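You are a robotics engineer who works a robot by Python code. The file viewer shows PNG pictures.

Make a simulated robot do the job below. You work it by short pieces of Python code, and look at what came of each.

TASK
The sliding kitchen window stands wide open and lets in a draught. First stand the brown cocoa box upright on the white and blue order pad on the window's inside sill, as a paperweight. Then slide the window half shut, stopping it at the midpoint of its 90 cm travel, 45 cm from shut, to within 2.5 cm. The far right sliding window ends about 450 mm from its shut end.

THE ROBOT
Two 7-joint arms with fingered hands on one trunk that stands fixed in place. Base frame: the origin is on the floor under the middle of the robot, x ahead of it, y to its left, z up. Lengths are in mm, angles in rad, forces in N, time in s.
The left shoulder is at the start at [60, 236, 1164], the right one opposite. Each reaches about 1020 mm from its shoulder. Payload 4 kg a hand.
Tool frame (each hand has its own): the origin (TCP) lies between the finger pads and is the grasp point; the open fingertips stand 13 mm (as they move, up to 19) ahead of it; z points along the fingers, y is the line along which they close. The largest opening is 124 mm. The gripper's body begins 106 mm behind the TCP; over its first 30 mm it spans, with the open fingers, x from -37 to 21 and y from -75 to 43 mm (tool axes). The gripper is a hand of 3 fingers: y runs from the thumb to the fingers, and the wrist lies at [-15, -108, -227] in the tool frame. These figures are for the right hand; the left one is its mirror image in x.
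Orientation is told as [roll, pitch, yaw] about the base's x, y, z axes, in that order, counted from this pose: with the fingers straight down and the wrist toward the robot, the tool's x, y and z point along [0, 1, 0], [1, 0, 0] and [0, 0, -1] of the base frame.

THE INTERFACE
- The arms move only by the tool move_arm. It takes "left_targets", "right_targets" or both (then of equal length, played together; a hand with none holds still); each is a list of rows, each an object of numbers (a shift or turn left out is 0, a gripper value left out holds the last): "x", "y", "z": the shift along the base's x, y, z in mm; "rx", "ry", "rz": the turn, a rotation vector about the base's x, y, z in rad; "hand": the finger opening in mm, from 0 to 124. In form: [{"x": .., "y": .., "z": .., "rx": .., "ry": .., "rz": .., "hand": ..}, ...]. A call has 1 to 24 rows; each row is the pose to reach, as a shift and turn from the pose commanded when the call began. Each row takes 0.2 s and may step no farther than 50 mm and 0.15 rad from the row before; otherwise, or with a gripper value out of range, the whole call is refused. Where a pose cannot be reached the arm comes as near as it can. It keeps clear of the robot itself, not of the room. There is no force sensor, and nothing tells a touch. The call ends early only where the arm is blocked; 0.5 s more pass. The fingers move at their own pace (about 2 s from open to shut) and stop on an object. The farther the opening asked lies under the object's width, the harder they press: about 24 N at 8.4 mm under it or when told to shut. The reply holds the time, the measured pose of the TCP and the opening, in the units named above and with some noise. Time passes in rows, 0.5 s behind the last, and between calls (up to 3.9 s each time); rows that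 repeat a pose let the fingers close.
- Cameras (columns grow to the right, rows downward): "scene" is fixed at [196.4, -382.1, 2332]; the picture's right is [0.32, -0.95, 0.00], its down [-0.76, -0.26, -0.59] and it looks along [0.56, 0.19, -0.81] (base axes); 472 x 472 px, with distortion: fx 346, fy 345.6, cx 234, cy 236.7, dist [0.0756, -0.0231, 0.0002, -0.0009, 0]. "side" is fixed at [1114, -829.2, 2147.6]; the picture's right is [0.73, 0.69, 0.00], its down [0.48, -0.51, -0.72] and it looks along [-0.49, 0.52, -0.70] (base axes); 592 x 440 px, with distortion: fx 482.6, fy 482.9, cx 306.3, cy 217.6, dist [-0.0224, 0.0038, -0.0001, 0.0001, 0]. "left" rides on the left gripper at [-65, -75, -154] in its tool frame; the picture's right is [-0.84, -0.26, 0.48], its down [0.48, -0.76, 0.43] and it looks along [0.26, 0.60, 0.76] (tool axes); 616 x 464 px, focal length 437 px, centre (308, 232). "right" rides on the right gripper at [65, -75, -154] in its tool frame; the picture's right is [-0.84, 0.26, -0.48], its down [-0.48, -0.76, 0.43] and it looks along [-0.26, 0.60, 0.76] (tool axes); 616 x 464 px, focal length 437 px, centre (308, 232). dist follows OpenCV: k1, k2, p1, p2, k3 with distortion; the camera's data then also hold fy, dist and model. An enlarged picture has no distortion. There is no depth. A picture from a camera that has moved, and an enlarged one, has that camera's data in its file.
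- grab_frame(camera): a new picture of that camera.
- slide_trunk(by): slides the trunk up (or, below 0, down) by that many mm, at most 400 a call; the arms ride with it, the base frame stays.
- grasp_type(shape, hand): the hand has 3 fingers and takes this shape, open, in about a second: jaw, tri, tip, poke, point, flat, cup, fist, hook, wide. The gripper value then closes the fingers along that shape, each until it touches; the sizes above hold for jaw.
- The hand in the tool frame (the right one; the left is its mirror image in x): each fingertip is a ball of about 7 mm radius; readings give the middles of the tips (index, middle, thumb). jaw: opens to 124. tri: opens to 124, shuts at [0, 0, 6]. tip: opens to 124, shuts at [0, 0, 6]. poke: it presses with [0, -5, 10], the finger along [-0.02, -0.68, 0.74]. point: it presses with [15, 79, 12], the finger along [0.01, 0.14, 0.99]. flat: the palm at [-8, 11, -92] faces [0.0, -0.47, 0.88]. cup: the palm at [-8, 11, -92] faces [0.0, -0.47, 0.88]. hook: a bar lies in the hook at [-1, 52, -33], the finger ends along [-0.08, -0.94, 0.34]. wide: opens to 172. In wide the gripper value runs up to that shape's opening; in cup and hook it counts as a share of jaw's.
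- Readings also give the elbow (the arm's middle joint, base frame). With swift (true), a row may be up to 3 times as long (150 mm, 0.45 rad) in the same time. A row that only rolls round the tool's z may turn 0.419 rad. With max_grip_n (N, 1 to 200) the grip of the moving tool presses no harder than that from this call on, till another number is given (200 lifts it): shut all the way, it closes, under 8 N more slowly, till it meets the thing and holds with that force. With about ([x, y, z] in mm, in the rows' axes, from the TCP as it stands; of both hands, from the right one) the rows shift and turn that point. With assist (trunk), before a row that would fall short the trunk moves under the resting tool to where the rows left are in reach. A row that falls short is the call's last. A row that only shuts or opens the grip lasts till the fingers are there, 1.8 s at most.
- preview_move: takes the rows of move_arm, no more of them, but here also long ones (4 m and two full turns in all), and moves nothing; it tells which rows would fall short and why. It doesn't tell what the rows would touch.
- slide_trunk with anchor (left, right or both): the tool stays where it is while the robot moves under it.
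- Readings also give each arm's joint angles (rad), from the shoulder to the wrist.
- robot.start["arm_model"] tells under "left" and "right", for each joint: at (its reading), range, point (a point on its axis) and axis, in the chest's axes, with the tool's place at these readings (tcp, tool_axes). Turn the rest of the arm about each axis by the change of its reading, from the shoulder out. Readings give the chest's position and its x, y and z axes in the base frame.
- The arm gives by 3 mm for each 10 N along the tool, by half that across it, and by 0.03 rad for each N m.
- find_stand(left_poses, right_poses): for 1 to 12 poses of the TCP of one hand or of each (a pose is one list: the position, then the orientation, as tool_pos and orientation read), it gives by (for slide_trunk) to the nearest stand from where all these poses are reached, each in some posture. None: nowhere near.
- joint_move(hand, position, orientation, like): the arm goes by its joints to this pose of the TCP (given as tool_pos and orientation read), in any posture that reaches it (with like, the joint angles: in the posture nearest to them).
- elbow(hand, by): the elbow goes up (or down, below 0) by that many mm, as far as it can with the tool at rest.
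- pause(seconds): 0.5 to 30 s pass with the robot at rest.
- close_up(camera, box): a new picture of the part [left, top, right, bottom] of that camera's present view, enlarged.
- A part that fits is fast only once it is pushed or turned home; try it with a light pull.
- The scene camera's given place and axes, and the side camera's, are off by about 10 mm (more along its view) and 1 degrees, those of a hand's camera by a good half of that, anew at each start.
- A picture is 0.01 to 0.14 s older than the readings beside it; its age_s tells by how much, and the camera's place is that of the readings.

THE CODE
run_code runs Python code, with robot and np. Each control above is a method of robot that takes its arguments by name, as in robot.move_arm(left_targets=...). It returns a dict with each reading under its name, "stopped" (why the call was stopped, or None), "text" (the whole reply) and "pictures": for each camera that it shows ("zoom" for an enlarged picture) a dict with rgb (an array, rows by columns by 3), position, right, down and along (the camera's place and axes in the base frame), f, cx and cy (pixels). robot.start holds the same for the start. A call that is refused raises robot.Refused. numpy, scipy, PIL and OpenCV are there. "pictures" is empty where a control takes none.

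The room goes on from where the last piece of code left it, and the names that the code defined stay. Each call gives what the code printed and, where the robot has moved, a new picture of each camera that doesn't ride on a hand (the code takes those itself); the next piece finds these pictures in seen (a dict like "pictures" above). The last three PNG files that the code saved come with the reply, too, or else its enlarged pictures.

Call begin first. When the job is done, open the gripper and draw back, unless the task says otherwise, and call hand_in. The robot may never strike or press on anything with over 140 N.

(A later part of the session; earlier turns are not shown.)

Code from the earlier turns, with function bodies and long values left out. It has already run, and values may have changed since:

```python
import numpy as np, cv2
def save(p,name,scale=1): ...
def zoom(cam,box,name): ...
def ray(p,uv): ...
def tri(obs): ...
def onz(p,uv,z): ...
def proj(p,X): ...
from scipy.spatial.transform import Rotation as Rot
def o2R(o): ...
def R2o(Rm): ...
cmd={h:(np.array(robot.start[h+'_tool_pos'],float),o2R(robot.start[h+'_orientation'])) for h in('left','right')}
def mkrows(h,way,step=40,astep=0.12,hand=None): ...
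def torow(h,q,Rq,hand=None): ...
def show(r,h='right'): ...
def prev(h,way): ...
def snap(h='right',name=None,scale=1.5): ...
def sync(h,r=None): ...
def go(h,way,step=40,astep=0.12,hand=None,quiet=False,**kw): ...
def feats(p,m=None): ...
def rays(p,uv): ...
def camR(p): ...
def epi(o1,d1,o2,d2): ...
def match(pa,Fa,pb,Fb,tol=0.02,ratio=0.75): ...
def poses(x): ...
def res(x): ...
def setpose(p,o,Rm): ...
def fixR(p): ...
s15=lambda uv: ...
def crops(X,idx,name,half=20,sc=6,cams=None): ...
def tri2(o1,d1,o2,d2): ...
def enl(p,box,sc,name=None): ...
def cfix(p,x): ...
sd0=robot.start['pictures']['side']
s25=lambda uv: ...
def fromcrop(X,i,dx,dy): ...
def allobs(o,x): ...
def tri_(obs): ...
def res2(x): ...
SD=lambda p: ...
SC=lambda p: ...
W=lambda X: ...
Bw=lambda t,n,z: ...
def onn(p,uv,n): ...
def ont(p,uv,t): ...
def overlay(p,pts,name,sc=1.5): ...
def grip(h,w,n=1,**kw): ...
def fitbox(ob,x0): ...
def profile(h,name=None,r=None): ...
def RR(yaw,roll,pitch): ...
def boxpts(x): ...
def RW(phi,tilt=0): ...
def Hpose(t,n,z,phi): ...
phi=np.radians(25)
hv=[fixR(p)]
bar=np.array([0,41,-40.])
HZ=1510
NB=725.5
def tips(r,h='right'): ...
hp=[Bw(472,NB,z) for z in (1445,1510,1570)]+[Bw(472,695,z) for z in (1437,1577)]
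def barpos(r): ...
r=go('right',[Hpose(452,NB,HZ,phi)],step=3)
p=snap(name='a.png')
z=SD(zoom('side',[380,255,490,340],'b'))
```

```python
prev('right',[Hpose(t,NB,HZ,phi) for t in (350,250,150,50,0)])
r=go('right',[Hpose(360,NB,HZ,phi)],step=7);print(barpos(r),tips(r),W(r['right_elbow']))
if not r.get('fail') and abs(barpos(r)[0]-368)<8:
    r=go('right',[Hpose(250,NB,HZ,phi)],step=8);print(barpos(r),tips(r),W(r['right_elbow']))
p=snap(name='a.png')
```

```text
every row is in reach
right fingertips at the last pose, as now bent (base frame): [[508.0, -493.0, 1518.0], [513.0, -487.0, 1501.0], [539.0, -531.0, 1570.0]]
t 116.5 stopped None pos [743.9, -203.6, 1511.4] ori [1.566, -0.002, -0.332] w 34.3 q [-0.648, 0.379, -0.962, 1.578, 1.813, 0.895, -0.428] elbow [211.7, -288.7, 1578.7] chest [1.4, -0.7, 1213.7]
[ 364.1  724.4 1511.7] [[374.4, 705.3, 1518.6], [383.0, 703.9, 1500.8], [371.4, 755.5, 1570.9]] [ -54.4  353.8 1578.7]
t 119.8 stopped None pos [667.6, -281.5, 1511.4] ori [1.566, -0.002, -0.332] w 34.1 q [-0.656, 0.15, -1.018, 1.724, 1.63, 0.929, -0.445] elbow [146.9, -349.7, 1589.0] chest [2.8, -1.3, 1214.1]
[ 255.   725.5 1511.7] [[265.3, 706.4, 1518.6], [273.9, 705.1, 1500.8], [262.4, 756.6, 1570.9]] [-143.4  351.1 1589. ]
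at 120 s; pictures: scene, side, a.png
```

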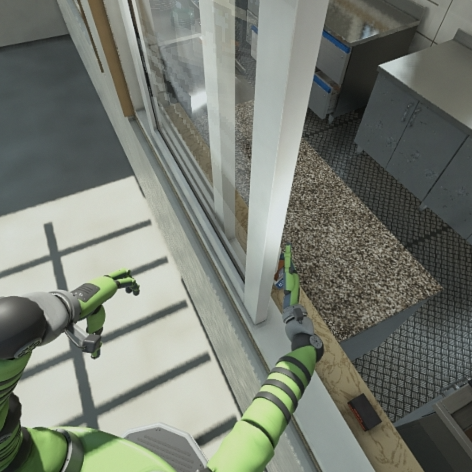

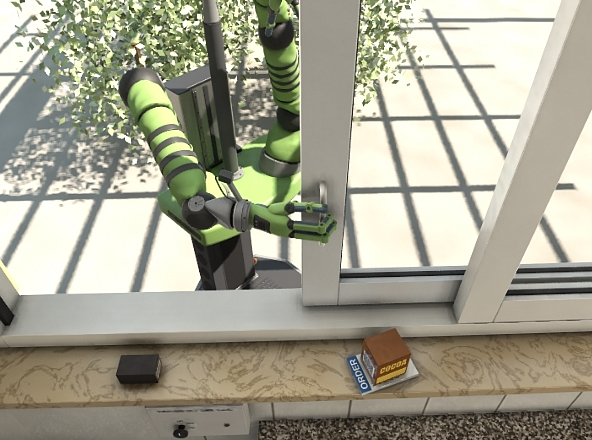

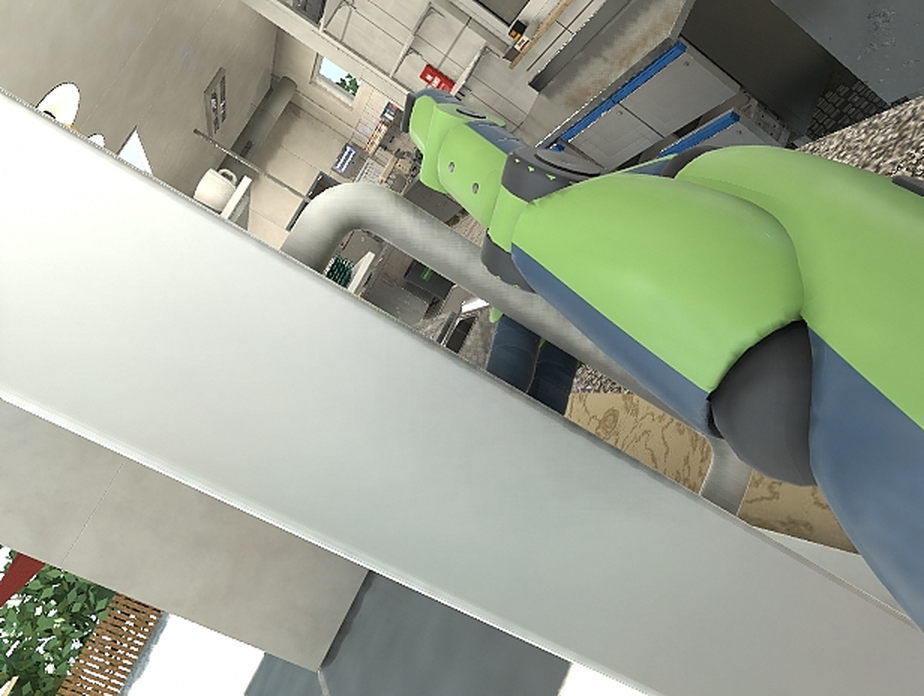

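```python
r=go('right',[Hpose(140,NB,HZ,phi)],step=8);print(barpos(r),tips(r),W(r['right_elbow']))
if not r.get('fail') and abs(barpos(r)[0]-146)<8:
    r=go('right',[Hpose(38,NB,HZ,phi)],step=7);print(barpos(r),tips(r),W(r['right_elbow']))
c=proj(SD(sd0),Bw(barpos(r)[0]-35,694,1194));print(c)
zz=SD(zoom('side',[int(c[0])-30,265,int(c[0])+80,350],'b'));print(proj(zz,Bw(barpos(r)[0]-35.5,694,1194)))
```

```text
t 123.1 stopped None pos [589.2, -357.0, 1510.3] ori [1.569, 0.0, -0.329] w 34.1 q [-0.616, -0.075, -1.042, 1.791, 1.395, 0.96, -0.384] elbow [70.3, -400.3, 1573.8] chest [2.4, -1.4, 1214.1]
[ 146.4  723.5 1510.4] [[156.6, 704.4, 1517.3], [165.2, 703.0, 1499.6], [153.7, 754.8, 1569.5]] [-233.3  332.8 1573.8]
t 126.6 stopped None pos [518.3, -429.7, 1511.2] ori [1.566, 0.002, -0.328] w 34.0 q [-0.585, -0.246, -1.098, 1.78, 1.18, 1.04, -0.29] elbow [12.9, -438.9, 1554.3] chest [1.6, -0.8, 1212.7]
[  44.9  724.8 1511.3] [[55.1, 705.7, 1518.3], [63.7, 704.2, 1500.5], [52.4, 756.1, 1570.4]] [-301.2  319.5 1554.3]
[214.78914895 307.36841447]
b (444, 592, 3) {'position': array([1114. , -829.2, 2147.6]), 'right': array([0.7257, 0.688 , 0.    ]), 'down': array([ 0.4788, -0.5051, -0.718 ]), 'along': array([-0.494 ,  0.5211, -0.696 ]), 'f': 2510.5, 'cx': 647.0, 'cy': -246.8, 'age_s': 0.05}
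[169.12135315 220.64772763]
at 127 s; pictures: scene, side, b.png
```

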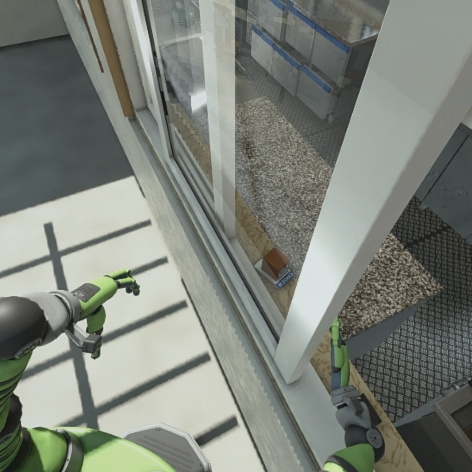

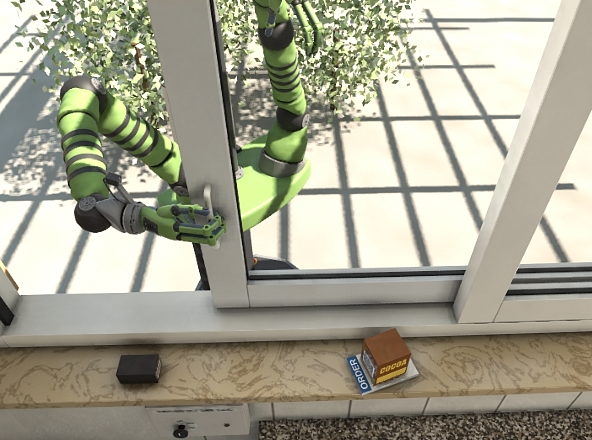

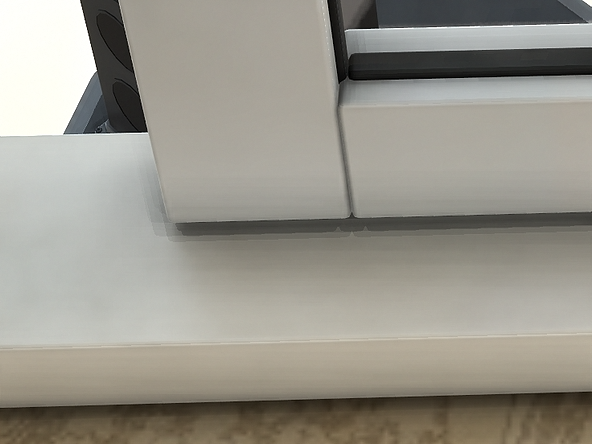

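```python
print(onn(zz,(170,222),694),onn(zz,(353,217),694))
r=go('right',[Hpose(7,NB,HZ,phi)],step=3);print(barpos(r),tips(r),W(r['right_elbow']))
r=robot.pause(seconds=1);print(barpos(r))
zz=SD(zoom('side',[184,265,294,350],'b'));print(proj(zz,Bw(-22,694,1194)))
```

```text
[   9.7  694.  1192.9] [  93.8  694.  1193.1]
!! error 8.091454600781992 [3.7908745  7.14569157 0.2       ]
t 129.3 stopped None pos [496.9, -449.3, 1510.2] ori [1.566, 0.002, -0.328] w 34.6 q [-0.557, -0.278, -1.11, 1.761, 1.134, 1.089, -0.265] elbow [1.0, -440.2, 1553.9] chest [1.8, -0.7, 1212.7]
[  15.9  723.5 1510.3] [[27.2, 704.8, 1516.3], [34.7, 703.0, 1499.5], [23.5, 754.8, 1569.4]] [-310.6  312.  1553.9]
[  14.8  724.  1510.1]
b (444, 592, 3) {'position': array([1114. , -829.2, 2147.6]), 'right': array([0.7257, 0.688 , 0.    ]), 'down': array([ 0.4788, -0.5051, -0.718 ]), 'along': array([-0.494 ,  0.5211, -0.696 ]), 'f': 2510.5, 'cx': 647.0, 'cy': -246.8, 'age_s': 0.063}
[100.61959486 222.41236711]
at 130 s; pictures: scene, side, b.png
```

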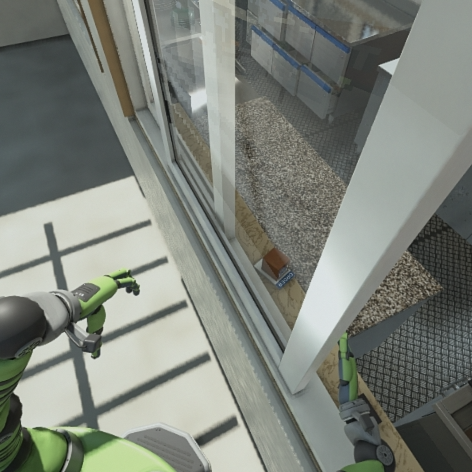

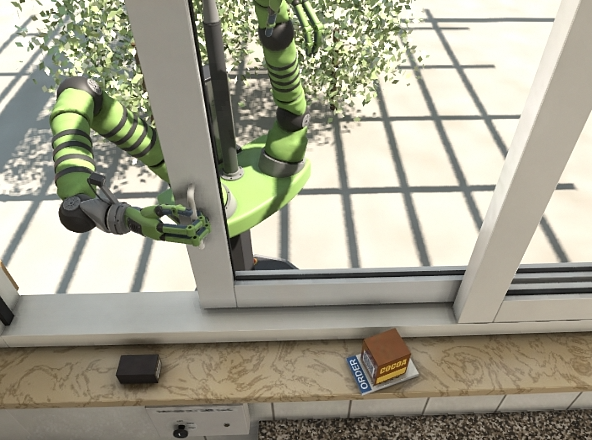

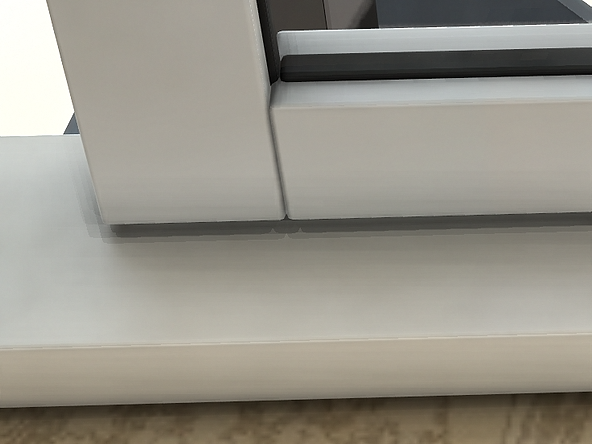

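```python
print(onn(zz,(104,224),694),onn(zz,(287,219),694))
r=go('right',[Hpose(21,NB,HZ,phi)],step=3);print(barpos(r),tips(r))
r=grip('right',124,2);print(tips(r))
r=go('right',[Hpose(23,NB+4,HZ,phi),Hpose(23,NB+42,HZ,phi)],step=6);print(barpos(r),tips(r))
p=snap(name='a.png')
zz=SD(zoom('side',[184,265,294,350],'b'))
```

```text
[ -20.6  694.  1192.7] [  63.4  694.  1192.9]
t 131.9 stopped None pos [502.7, -446.9, 1510.3] ori [1.573, -0.003, -0.351] w 33.9 q [-0.553, -0.278, -1.089, 1.778, 1.154, 1.044, -0.278] elbow [0.1, -441.9, 1548.6] chest [1.5, -1.6, 1213.9]
[  20.4  725.5 1510.3] [[30.4, 706.9, 1518.2], [39.8, 705.4, 1499.7], [26.8, 756.9, 1569.5]]
t 132.6 stopped None pos [503.2, -446.6, 1510.3] ori [1.573, -0.003, -0.352] w 39.6 q [-0.553, -0.278, -1.087, 1.78, 1.154, 1.042, -0.279] elbow [-0.1, -440.1, 1551.9] chest [1.5, -1.6, 1213.9]
[[6.8, 38.1, -17.9], [-9.5, 41.9, -9.9], [59.1, 72.3, -47.3]]
[[39.8, 713.7, 1517.2], [48.7, 713.8, 1500.9], [27.3, 757.0, 1569.5]]
t 135.2 stopped None pos [534.5, -476.2, 1510.6] ori [1.573, -0.003, -0.351] w 39.6 q [-0.679, 0.07, -1.531, 1.644, 1.466, 1.391, -0.344] elbow [107.4, -381.1, 1580.7] chest [1.9, -1.4, 1214.0]
[  22.2  768.7 1510.6] [[41.0, 756.8, 1517.5], [49.9, 756.9, 1501.2], [27.1, 800.1, 1569.3]]
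b (444, 592, 3) {'position': array([1114. , -829.2, 2147.6]), 'right': array([0.7257, 0.688 , 0.    ]), 'down': array([ 0.4788, -0.5051, -0.718 ]), 'along': array([-0.494 ,  0.5211, -0.696 ]), 'f': 2510.5, 'cx': 647.0, 'cy': -246.8, 'age_s': 0.092}
at 135 s; pictures: scene, side, a.png, b.png
```

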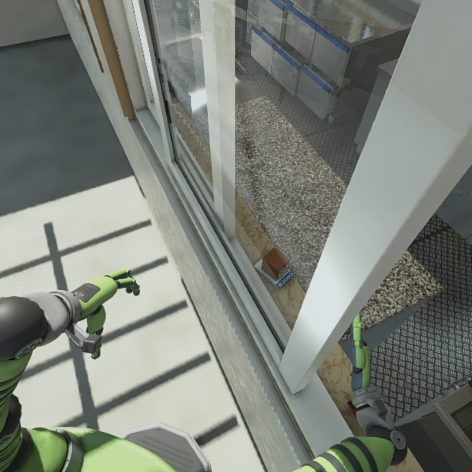

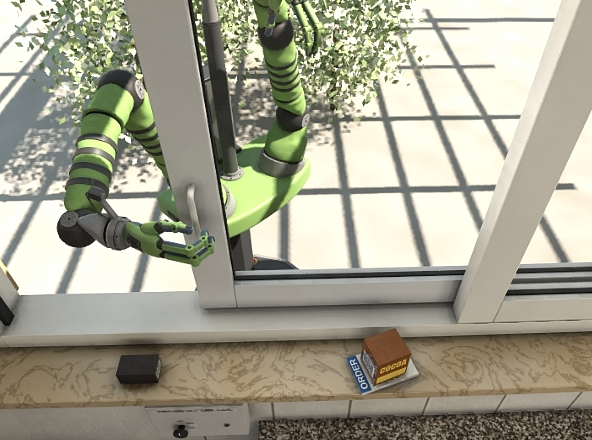

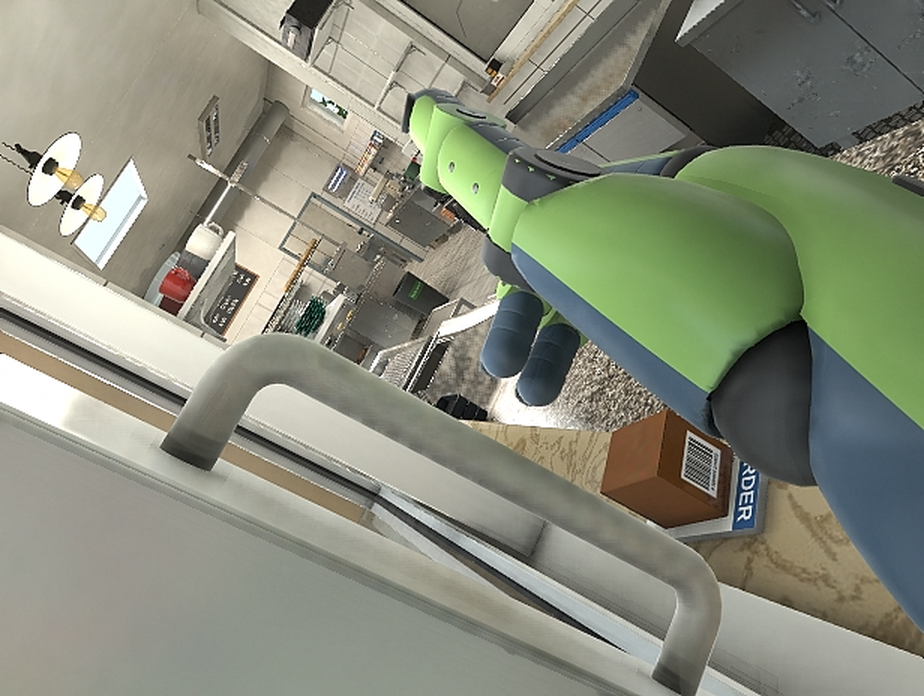

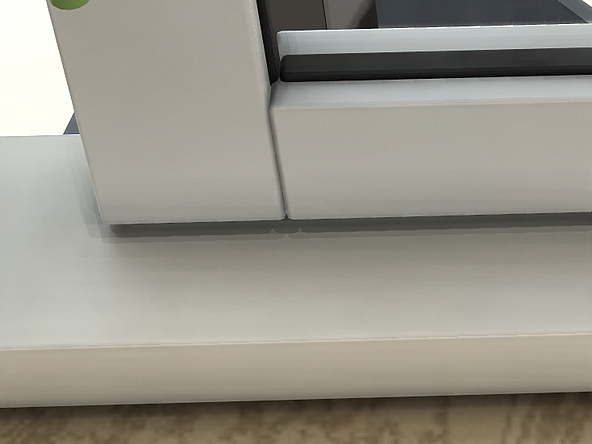

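```python
way=[Hpose(-50,NB+42,HZ,phi),Hpose(-110,NB+42,HZ,np.radians(8)),Hpose(-150,NB+30,HZ+10,np.radians(-15))]
prev('right',way)
for w in way:
    r=go('right',[w],step=20,astep=0.08);print(barpos(r),tips(r),'elbow',W(r['right_elbow']),'wrist',W(np.array(r['right_tool_pos'])+o2R(r['right_orientation'])@[-15,-108,-227]))
    if r.get('fail'): break
```

```text
every row is in reach
right fingertips at the last pose, as now bent (base frame): [[446.0, -627.0, 1528.0], [455.0, -627.0, 1511.0], [437.0, -671.0, 1579.0]]
t 137.3 stopped None pos [484.5, -526.5, 1511.4] ori [1.573, -0.003, -0.351] w 39.6 q [-0.415, 0.103, -1.468, 1.583, 1.487, 1.597, -0.328] elbow [116.1, -387.7, 1577.5] chest [1.7, -1.6, 1214.0]
[ -48.7  768.9 1511.4] [[-29.9, 757.0, 1518.3], [-21.0, 757.1, 1502.0], [-43.8, 800.3, 1570.1]] elbow [-192.1  356.2 1577.5] wrist [-281.   712.5 1495.6]
t 138.9 stopped None pos [456.8, -565.1, 1511.0] ori [1.57, -0.002, -0.648] w 39.6 q [-0.264, -0.325, -1.026, 1.751, 1.189, 1.0, -0.288] elbow [-34.2, -422.4, 1557.3] chest [1.3, -1.6, 1213.9]
[-110.6  768.7 1511.1] [[-89.1, 762.8, 1517.9], [-80.7, 765.5, 1501.6], [-114.9, 800.2, 1569.8]] elbow [-322.9  274.5 1557.3] wrist [-316.2  646.7 1496. ]
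t 141.4 stopped None pos [442.9, -584.5, 1521.3] ori [1.566, 0.002, -1.048] w 39.6 q [-0.056, -0.532, -0.688, 1.976, 1.285, 0.45, -0.375] elbow [-117.1, -390.9, 1538.0] chest [1.1, -1.5, 1213.9]
[-149.4  755.7 1521.4] [[-127.3, 758.7, 1528.1], [-120.6, 764.3, 1511.8], [-165.4, 783.3, 1580.0]] elbow [-359.2  193.6 1538. ] wrist [-291.4  563.2 1507.6]
at 141 s; pictures: scene, side
```

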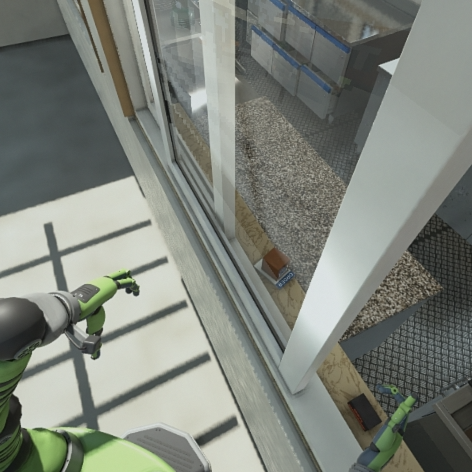

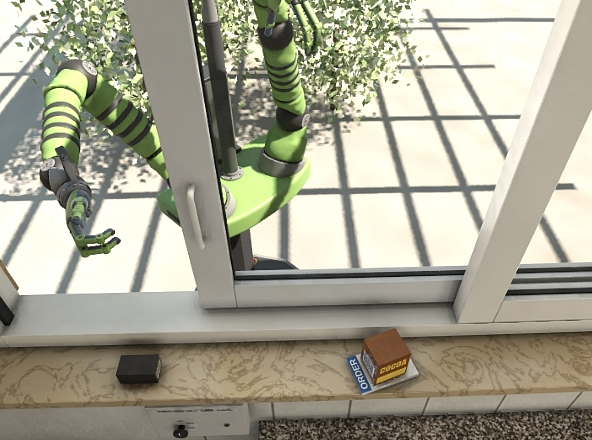

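```python
Rd=o2R([0,0,-0.6]);Rc=cmd['right'][1]
Rh=Rot.from_rotvec(0.5*Rot.from_matrix(Rd@Rc.T).as_rotvec()).as_matrix()@Rc
way=[(Bw(-140,650,1530),Rh),(Bw(-160,540,1560),Rd),(np.array([252,-370,1630.]),o2R([0,0,-0.1]))]
pr=prev('right',way)
if 'every row is in reach' in pr['text']:
  for w in way:
    r=go('right',[w],step=25,astep=0.09);print(tips(r),'elbow',W(r['right_elbow']),'wrist',W(np.array(r['right_tool_pos'])+o2R(r['right_orientation'])@[-15,-108,-227]))
    if r.get('fail'): break
  r=robot.grasp_type(shape='jaw',hand='right');r=robot.pause(seconds=3);show(r)
zz=SD(zoom('side',[184,265,294,350],'b'));zoom('side',[320,300,440,410],'c');zw=SD(zoom('side',[0,230,280,440],'d'))
```

```text
every row is in reach
right fingertips at the last pose, as now bent (base frame): [[291.0, -367.0, 1649.0], [293.0, -384.0, 1641.0], [329.0, -320.0, 1679.0]]
t 143.9 stopped None pos [361.5, -559.5, 1530.6] ori [0.783, -0.097, -0.823] w 39.6 q [0.49, -0.482, -0.264, 1.639, 0.393, 0.97, 0.019] elbow [-78.9, -301.2, 1582.2] chest [1.1, -1.3, 1213.8]
[[-149.2, 687.2, 1551.7], [-155.3, 692.4, 1535.0], [-135.2, 715.5, 1613.0]] elbow [-268.8  157.2 1582.2] wrist [-306.1  522.9 1669.8]
t 146.2 stopped None pos [269.5, -495.9, 1561.9] ori [0.002, -0.005, -0.597] w 39.6 q [0.695, -0.565, 0.176, 1.477, -0.19, 1.377, -0.056] elbow [-74.6, -246.2, 1590.5] chest [-0.4, -0.9, 1212.6]
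[[-146.3, 577.3, 1580.0], [-161.6, 584.1, 1572.0], [-89.2, 600.5, 1611.0]] elbow [-226.8  121.3 1590.5] wrist [-195.7  436.9 1788.3]
t 147.9 stopped None pos [252.1, -370.8, 1630.2] ori [-0.002, -0.005, -0.097] w 39.6 q [0.518, -0.555, 0.318, 1.281, -0.052, 1.662, -0.23] elbow [-87.5, -263.5, 1585.4] chest [-0.5, -0.9, 1212.8]
[[-54.5, 465.5, 1648.3], [-64.7, 478.8, 1640.3], [6.8, 458.3, 1679.0]] elbow [-248.2  124.5 1585.4] wrist [-164.5  365.4 1856.7]
t 151.9 stopped None pos [252.2, -370.8, 1630.3] ori [-0.002, -0.005, -0.099] w 119.2 q [0.518, -0.553, 0.318, 1.281, -0.051, 1.662, -0.23] elbow [-87.5, -263.5, 1585.4] chest [-0.5, -0.9, 1212.8]
b (444, 592, 3) {'position': array([1114. , -829.2, 2147.6]), 'right': array([0.7257, 0.688 , 0.    ]), 'down': array([ 0.4788, -0.5051, -0.718 ]), 'along': array([-0.494 ,  0.5211, -0.696 ]), 'f': 2510.5, 'cx': 647.0, 'cy': -246.8, 'age_s': 0.11}
c (444, 592, 3) {'position': array([1114. , -829.2, 2147.6]), 'right': array([0.7257, 0.688 , 0.    ]), 'down': array([ 0.4788, -0.5051, -0.718 ]), 'along': array([-0.494 ,  0.5211, -0.696 ]), 'f': 1931.7, 'cx': -0.5, 'cy': -329.9, 'age_s': 0.11}
d (444, 592, 3) {'position': array([1114. , -829.2, 2147.6]), 'right': array([0.7257, 0.688 , 0.    ]), 'down': array([ 0.4788, -0.5051, -0.718 ]), 'along': array([-0.494 ,  0.5211, -0.696 ]), 'f': 1006.0, 'cx': 646.8, 'cy': -25.8, 'age_s': 0.11}
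at 152 s; pictures: scene, side, b.png, c.png, d.png
```

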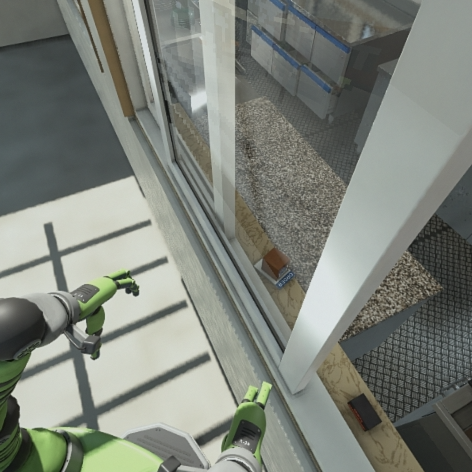

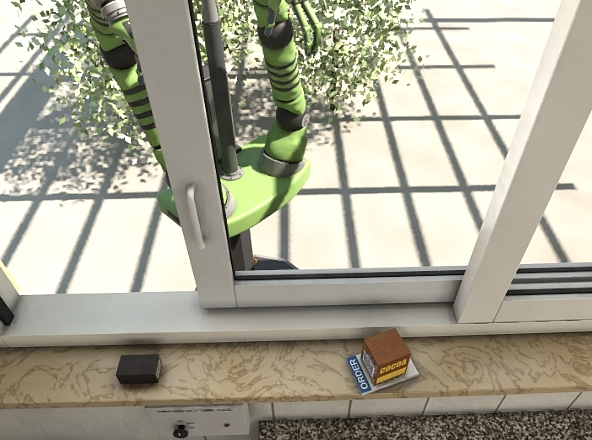

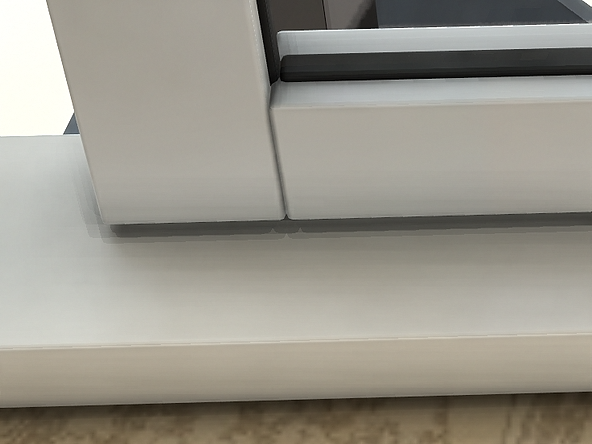

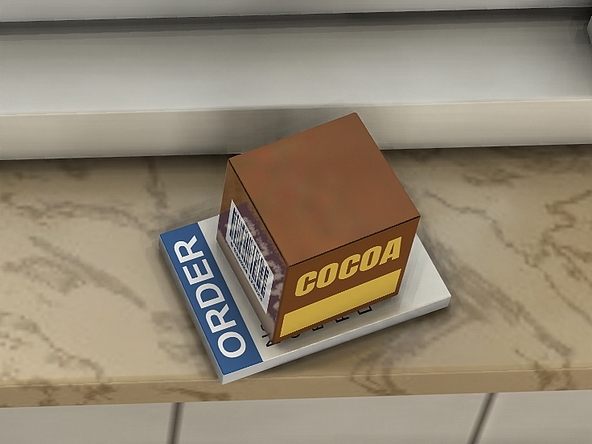

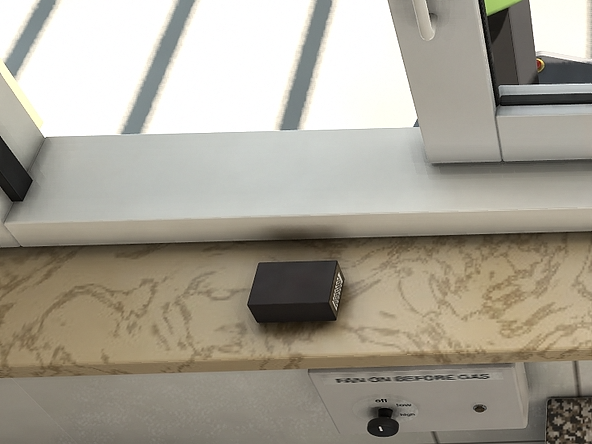

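Request:
hand_in()

```text
Handed in.
```

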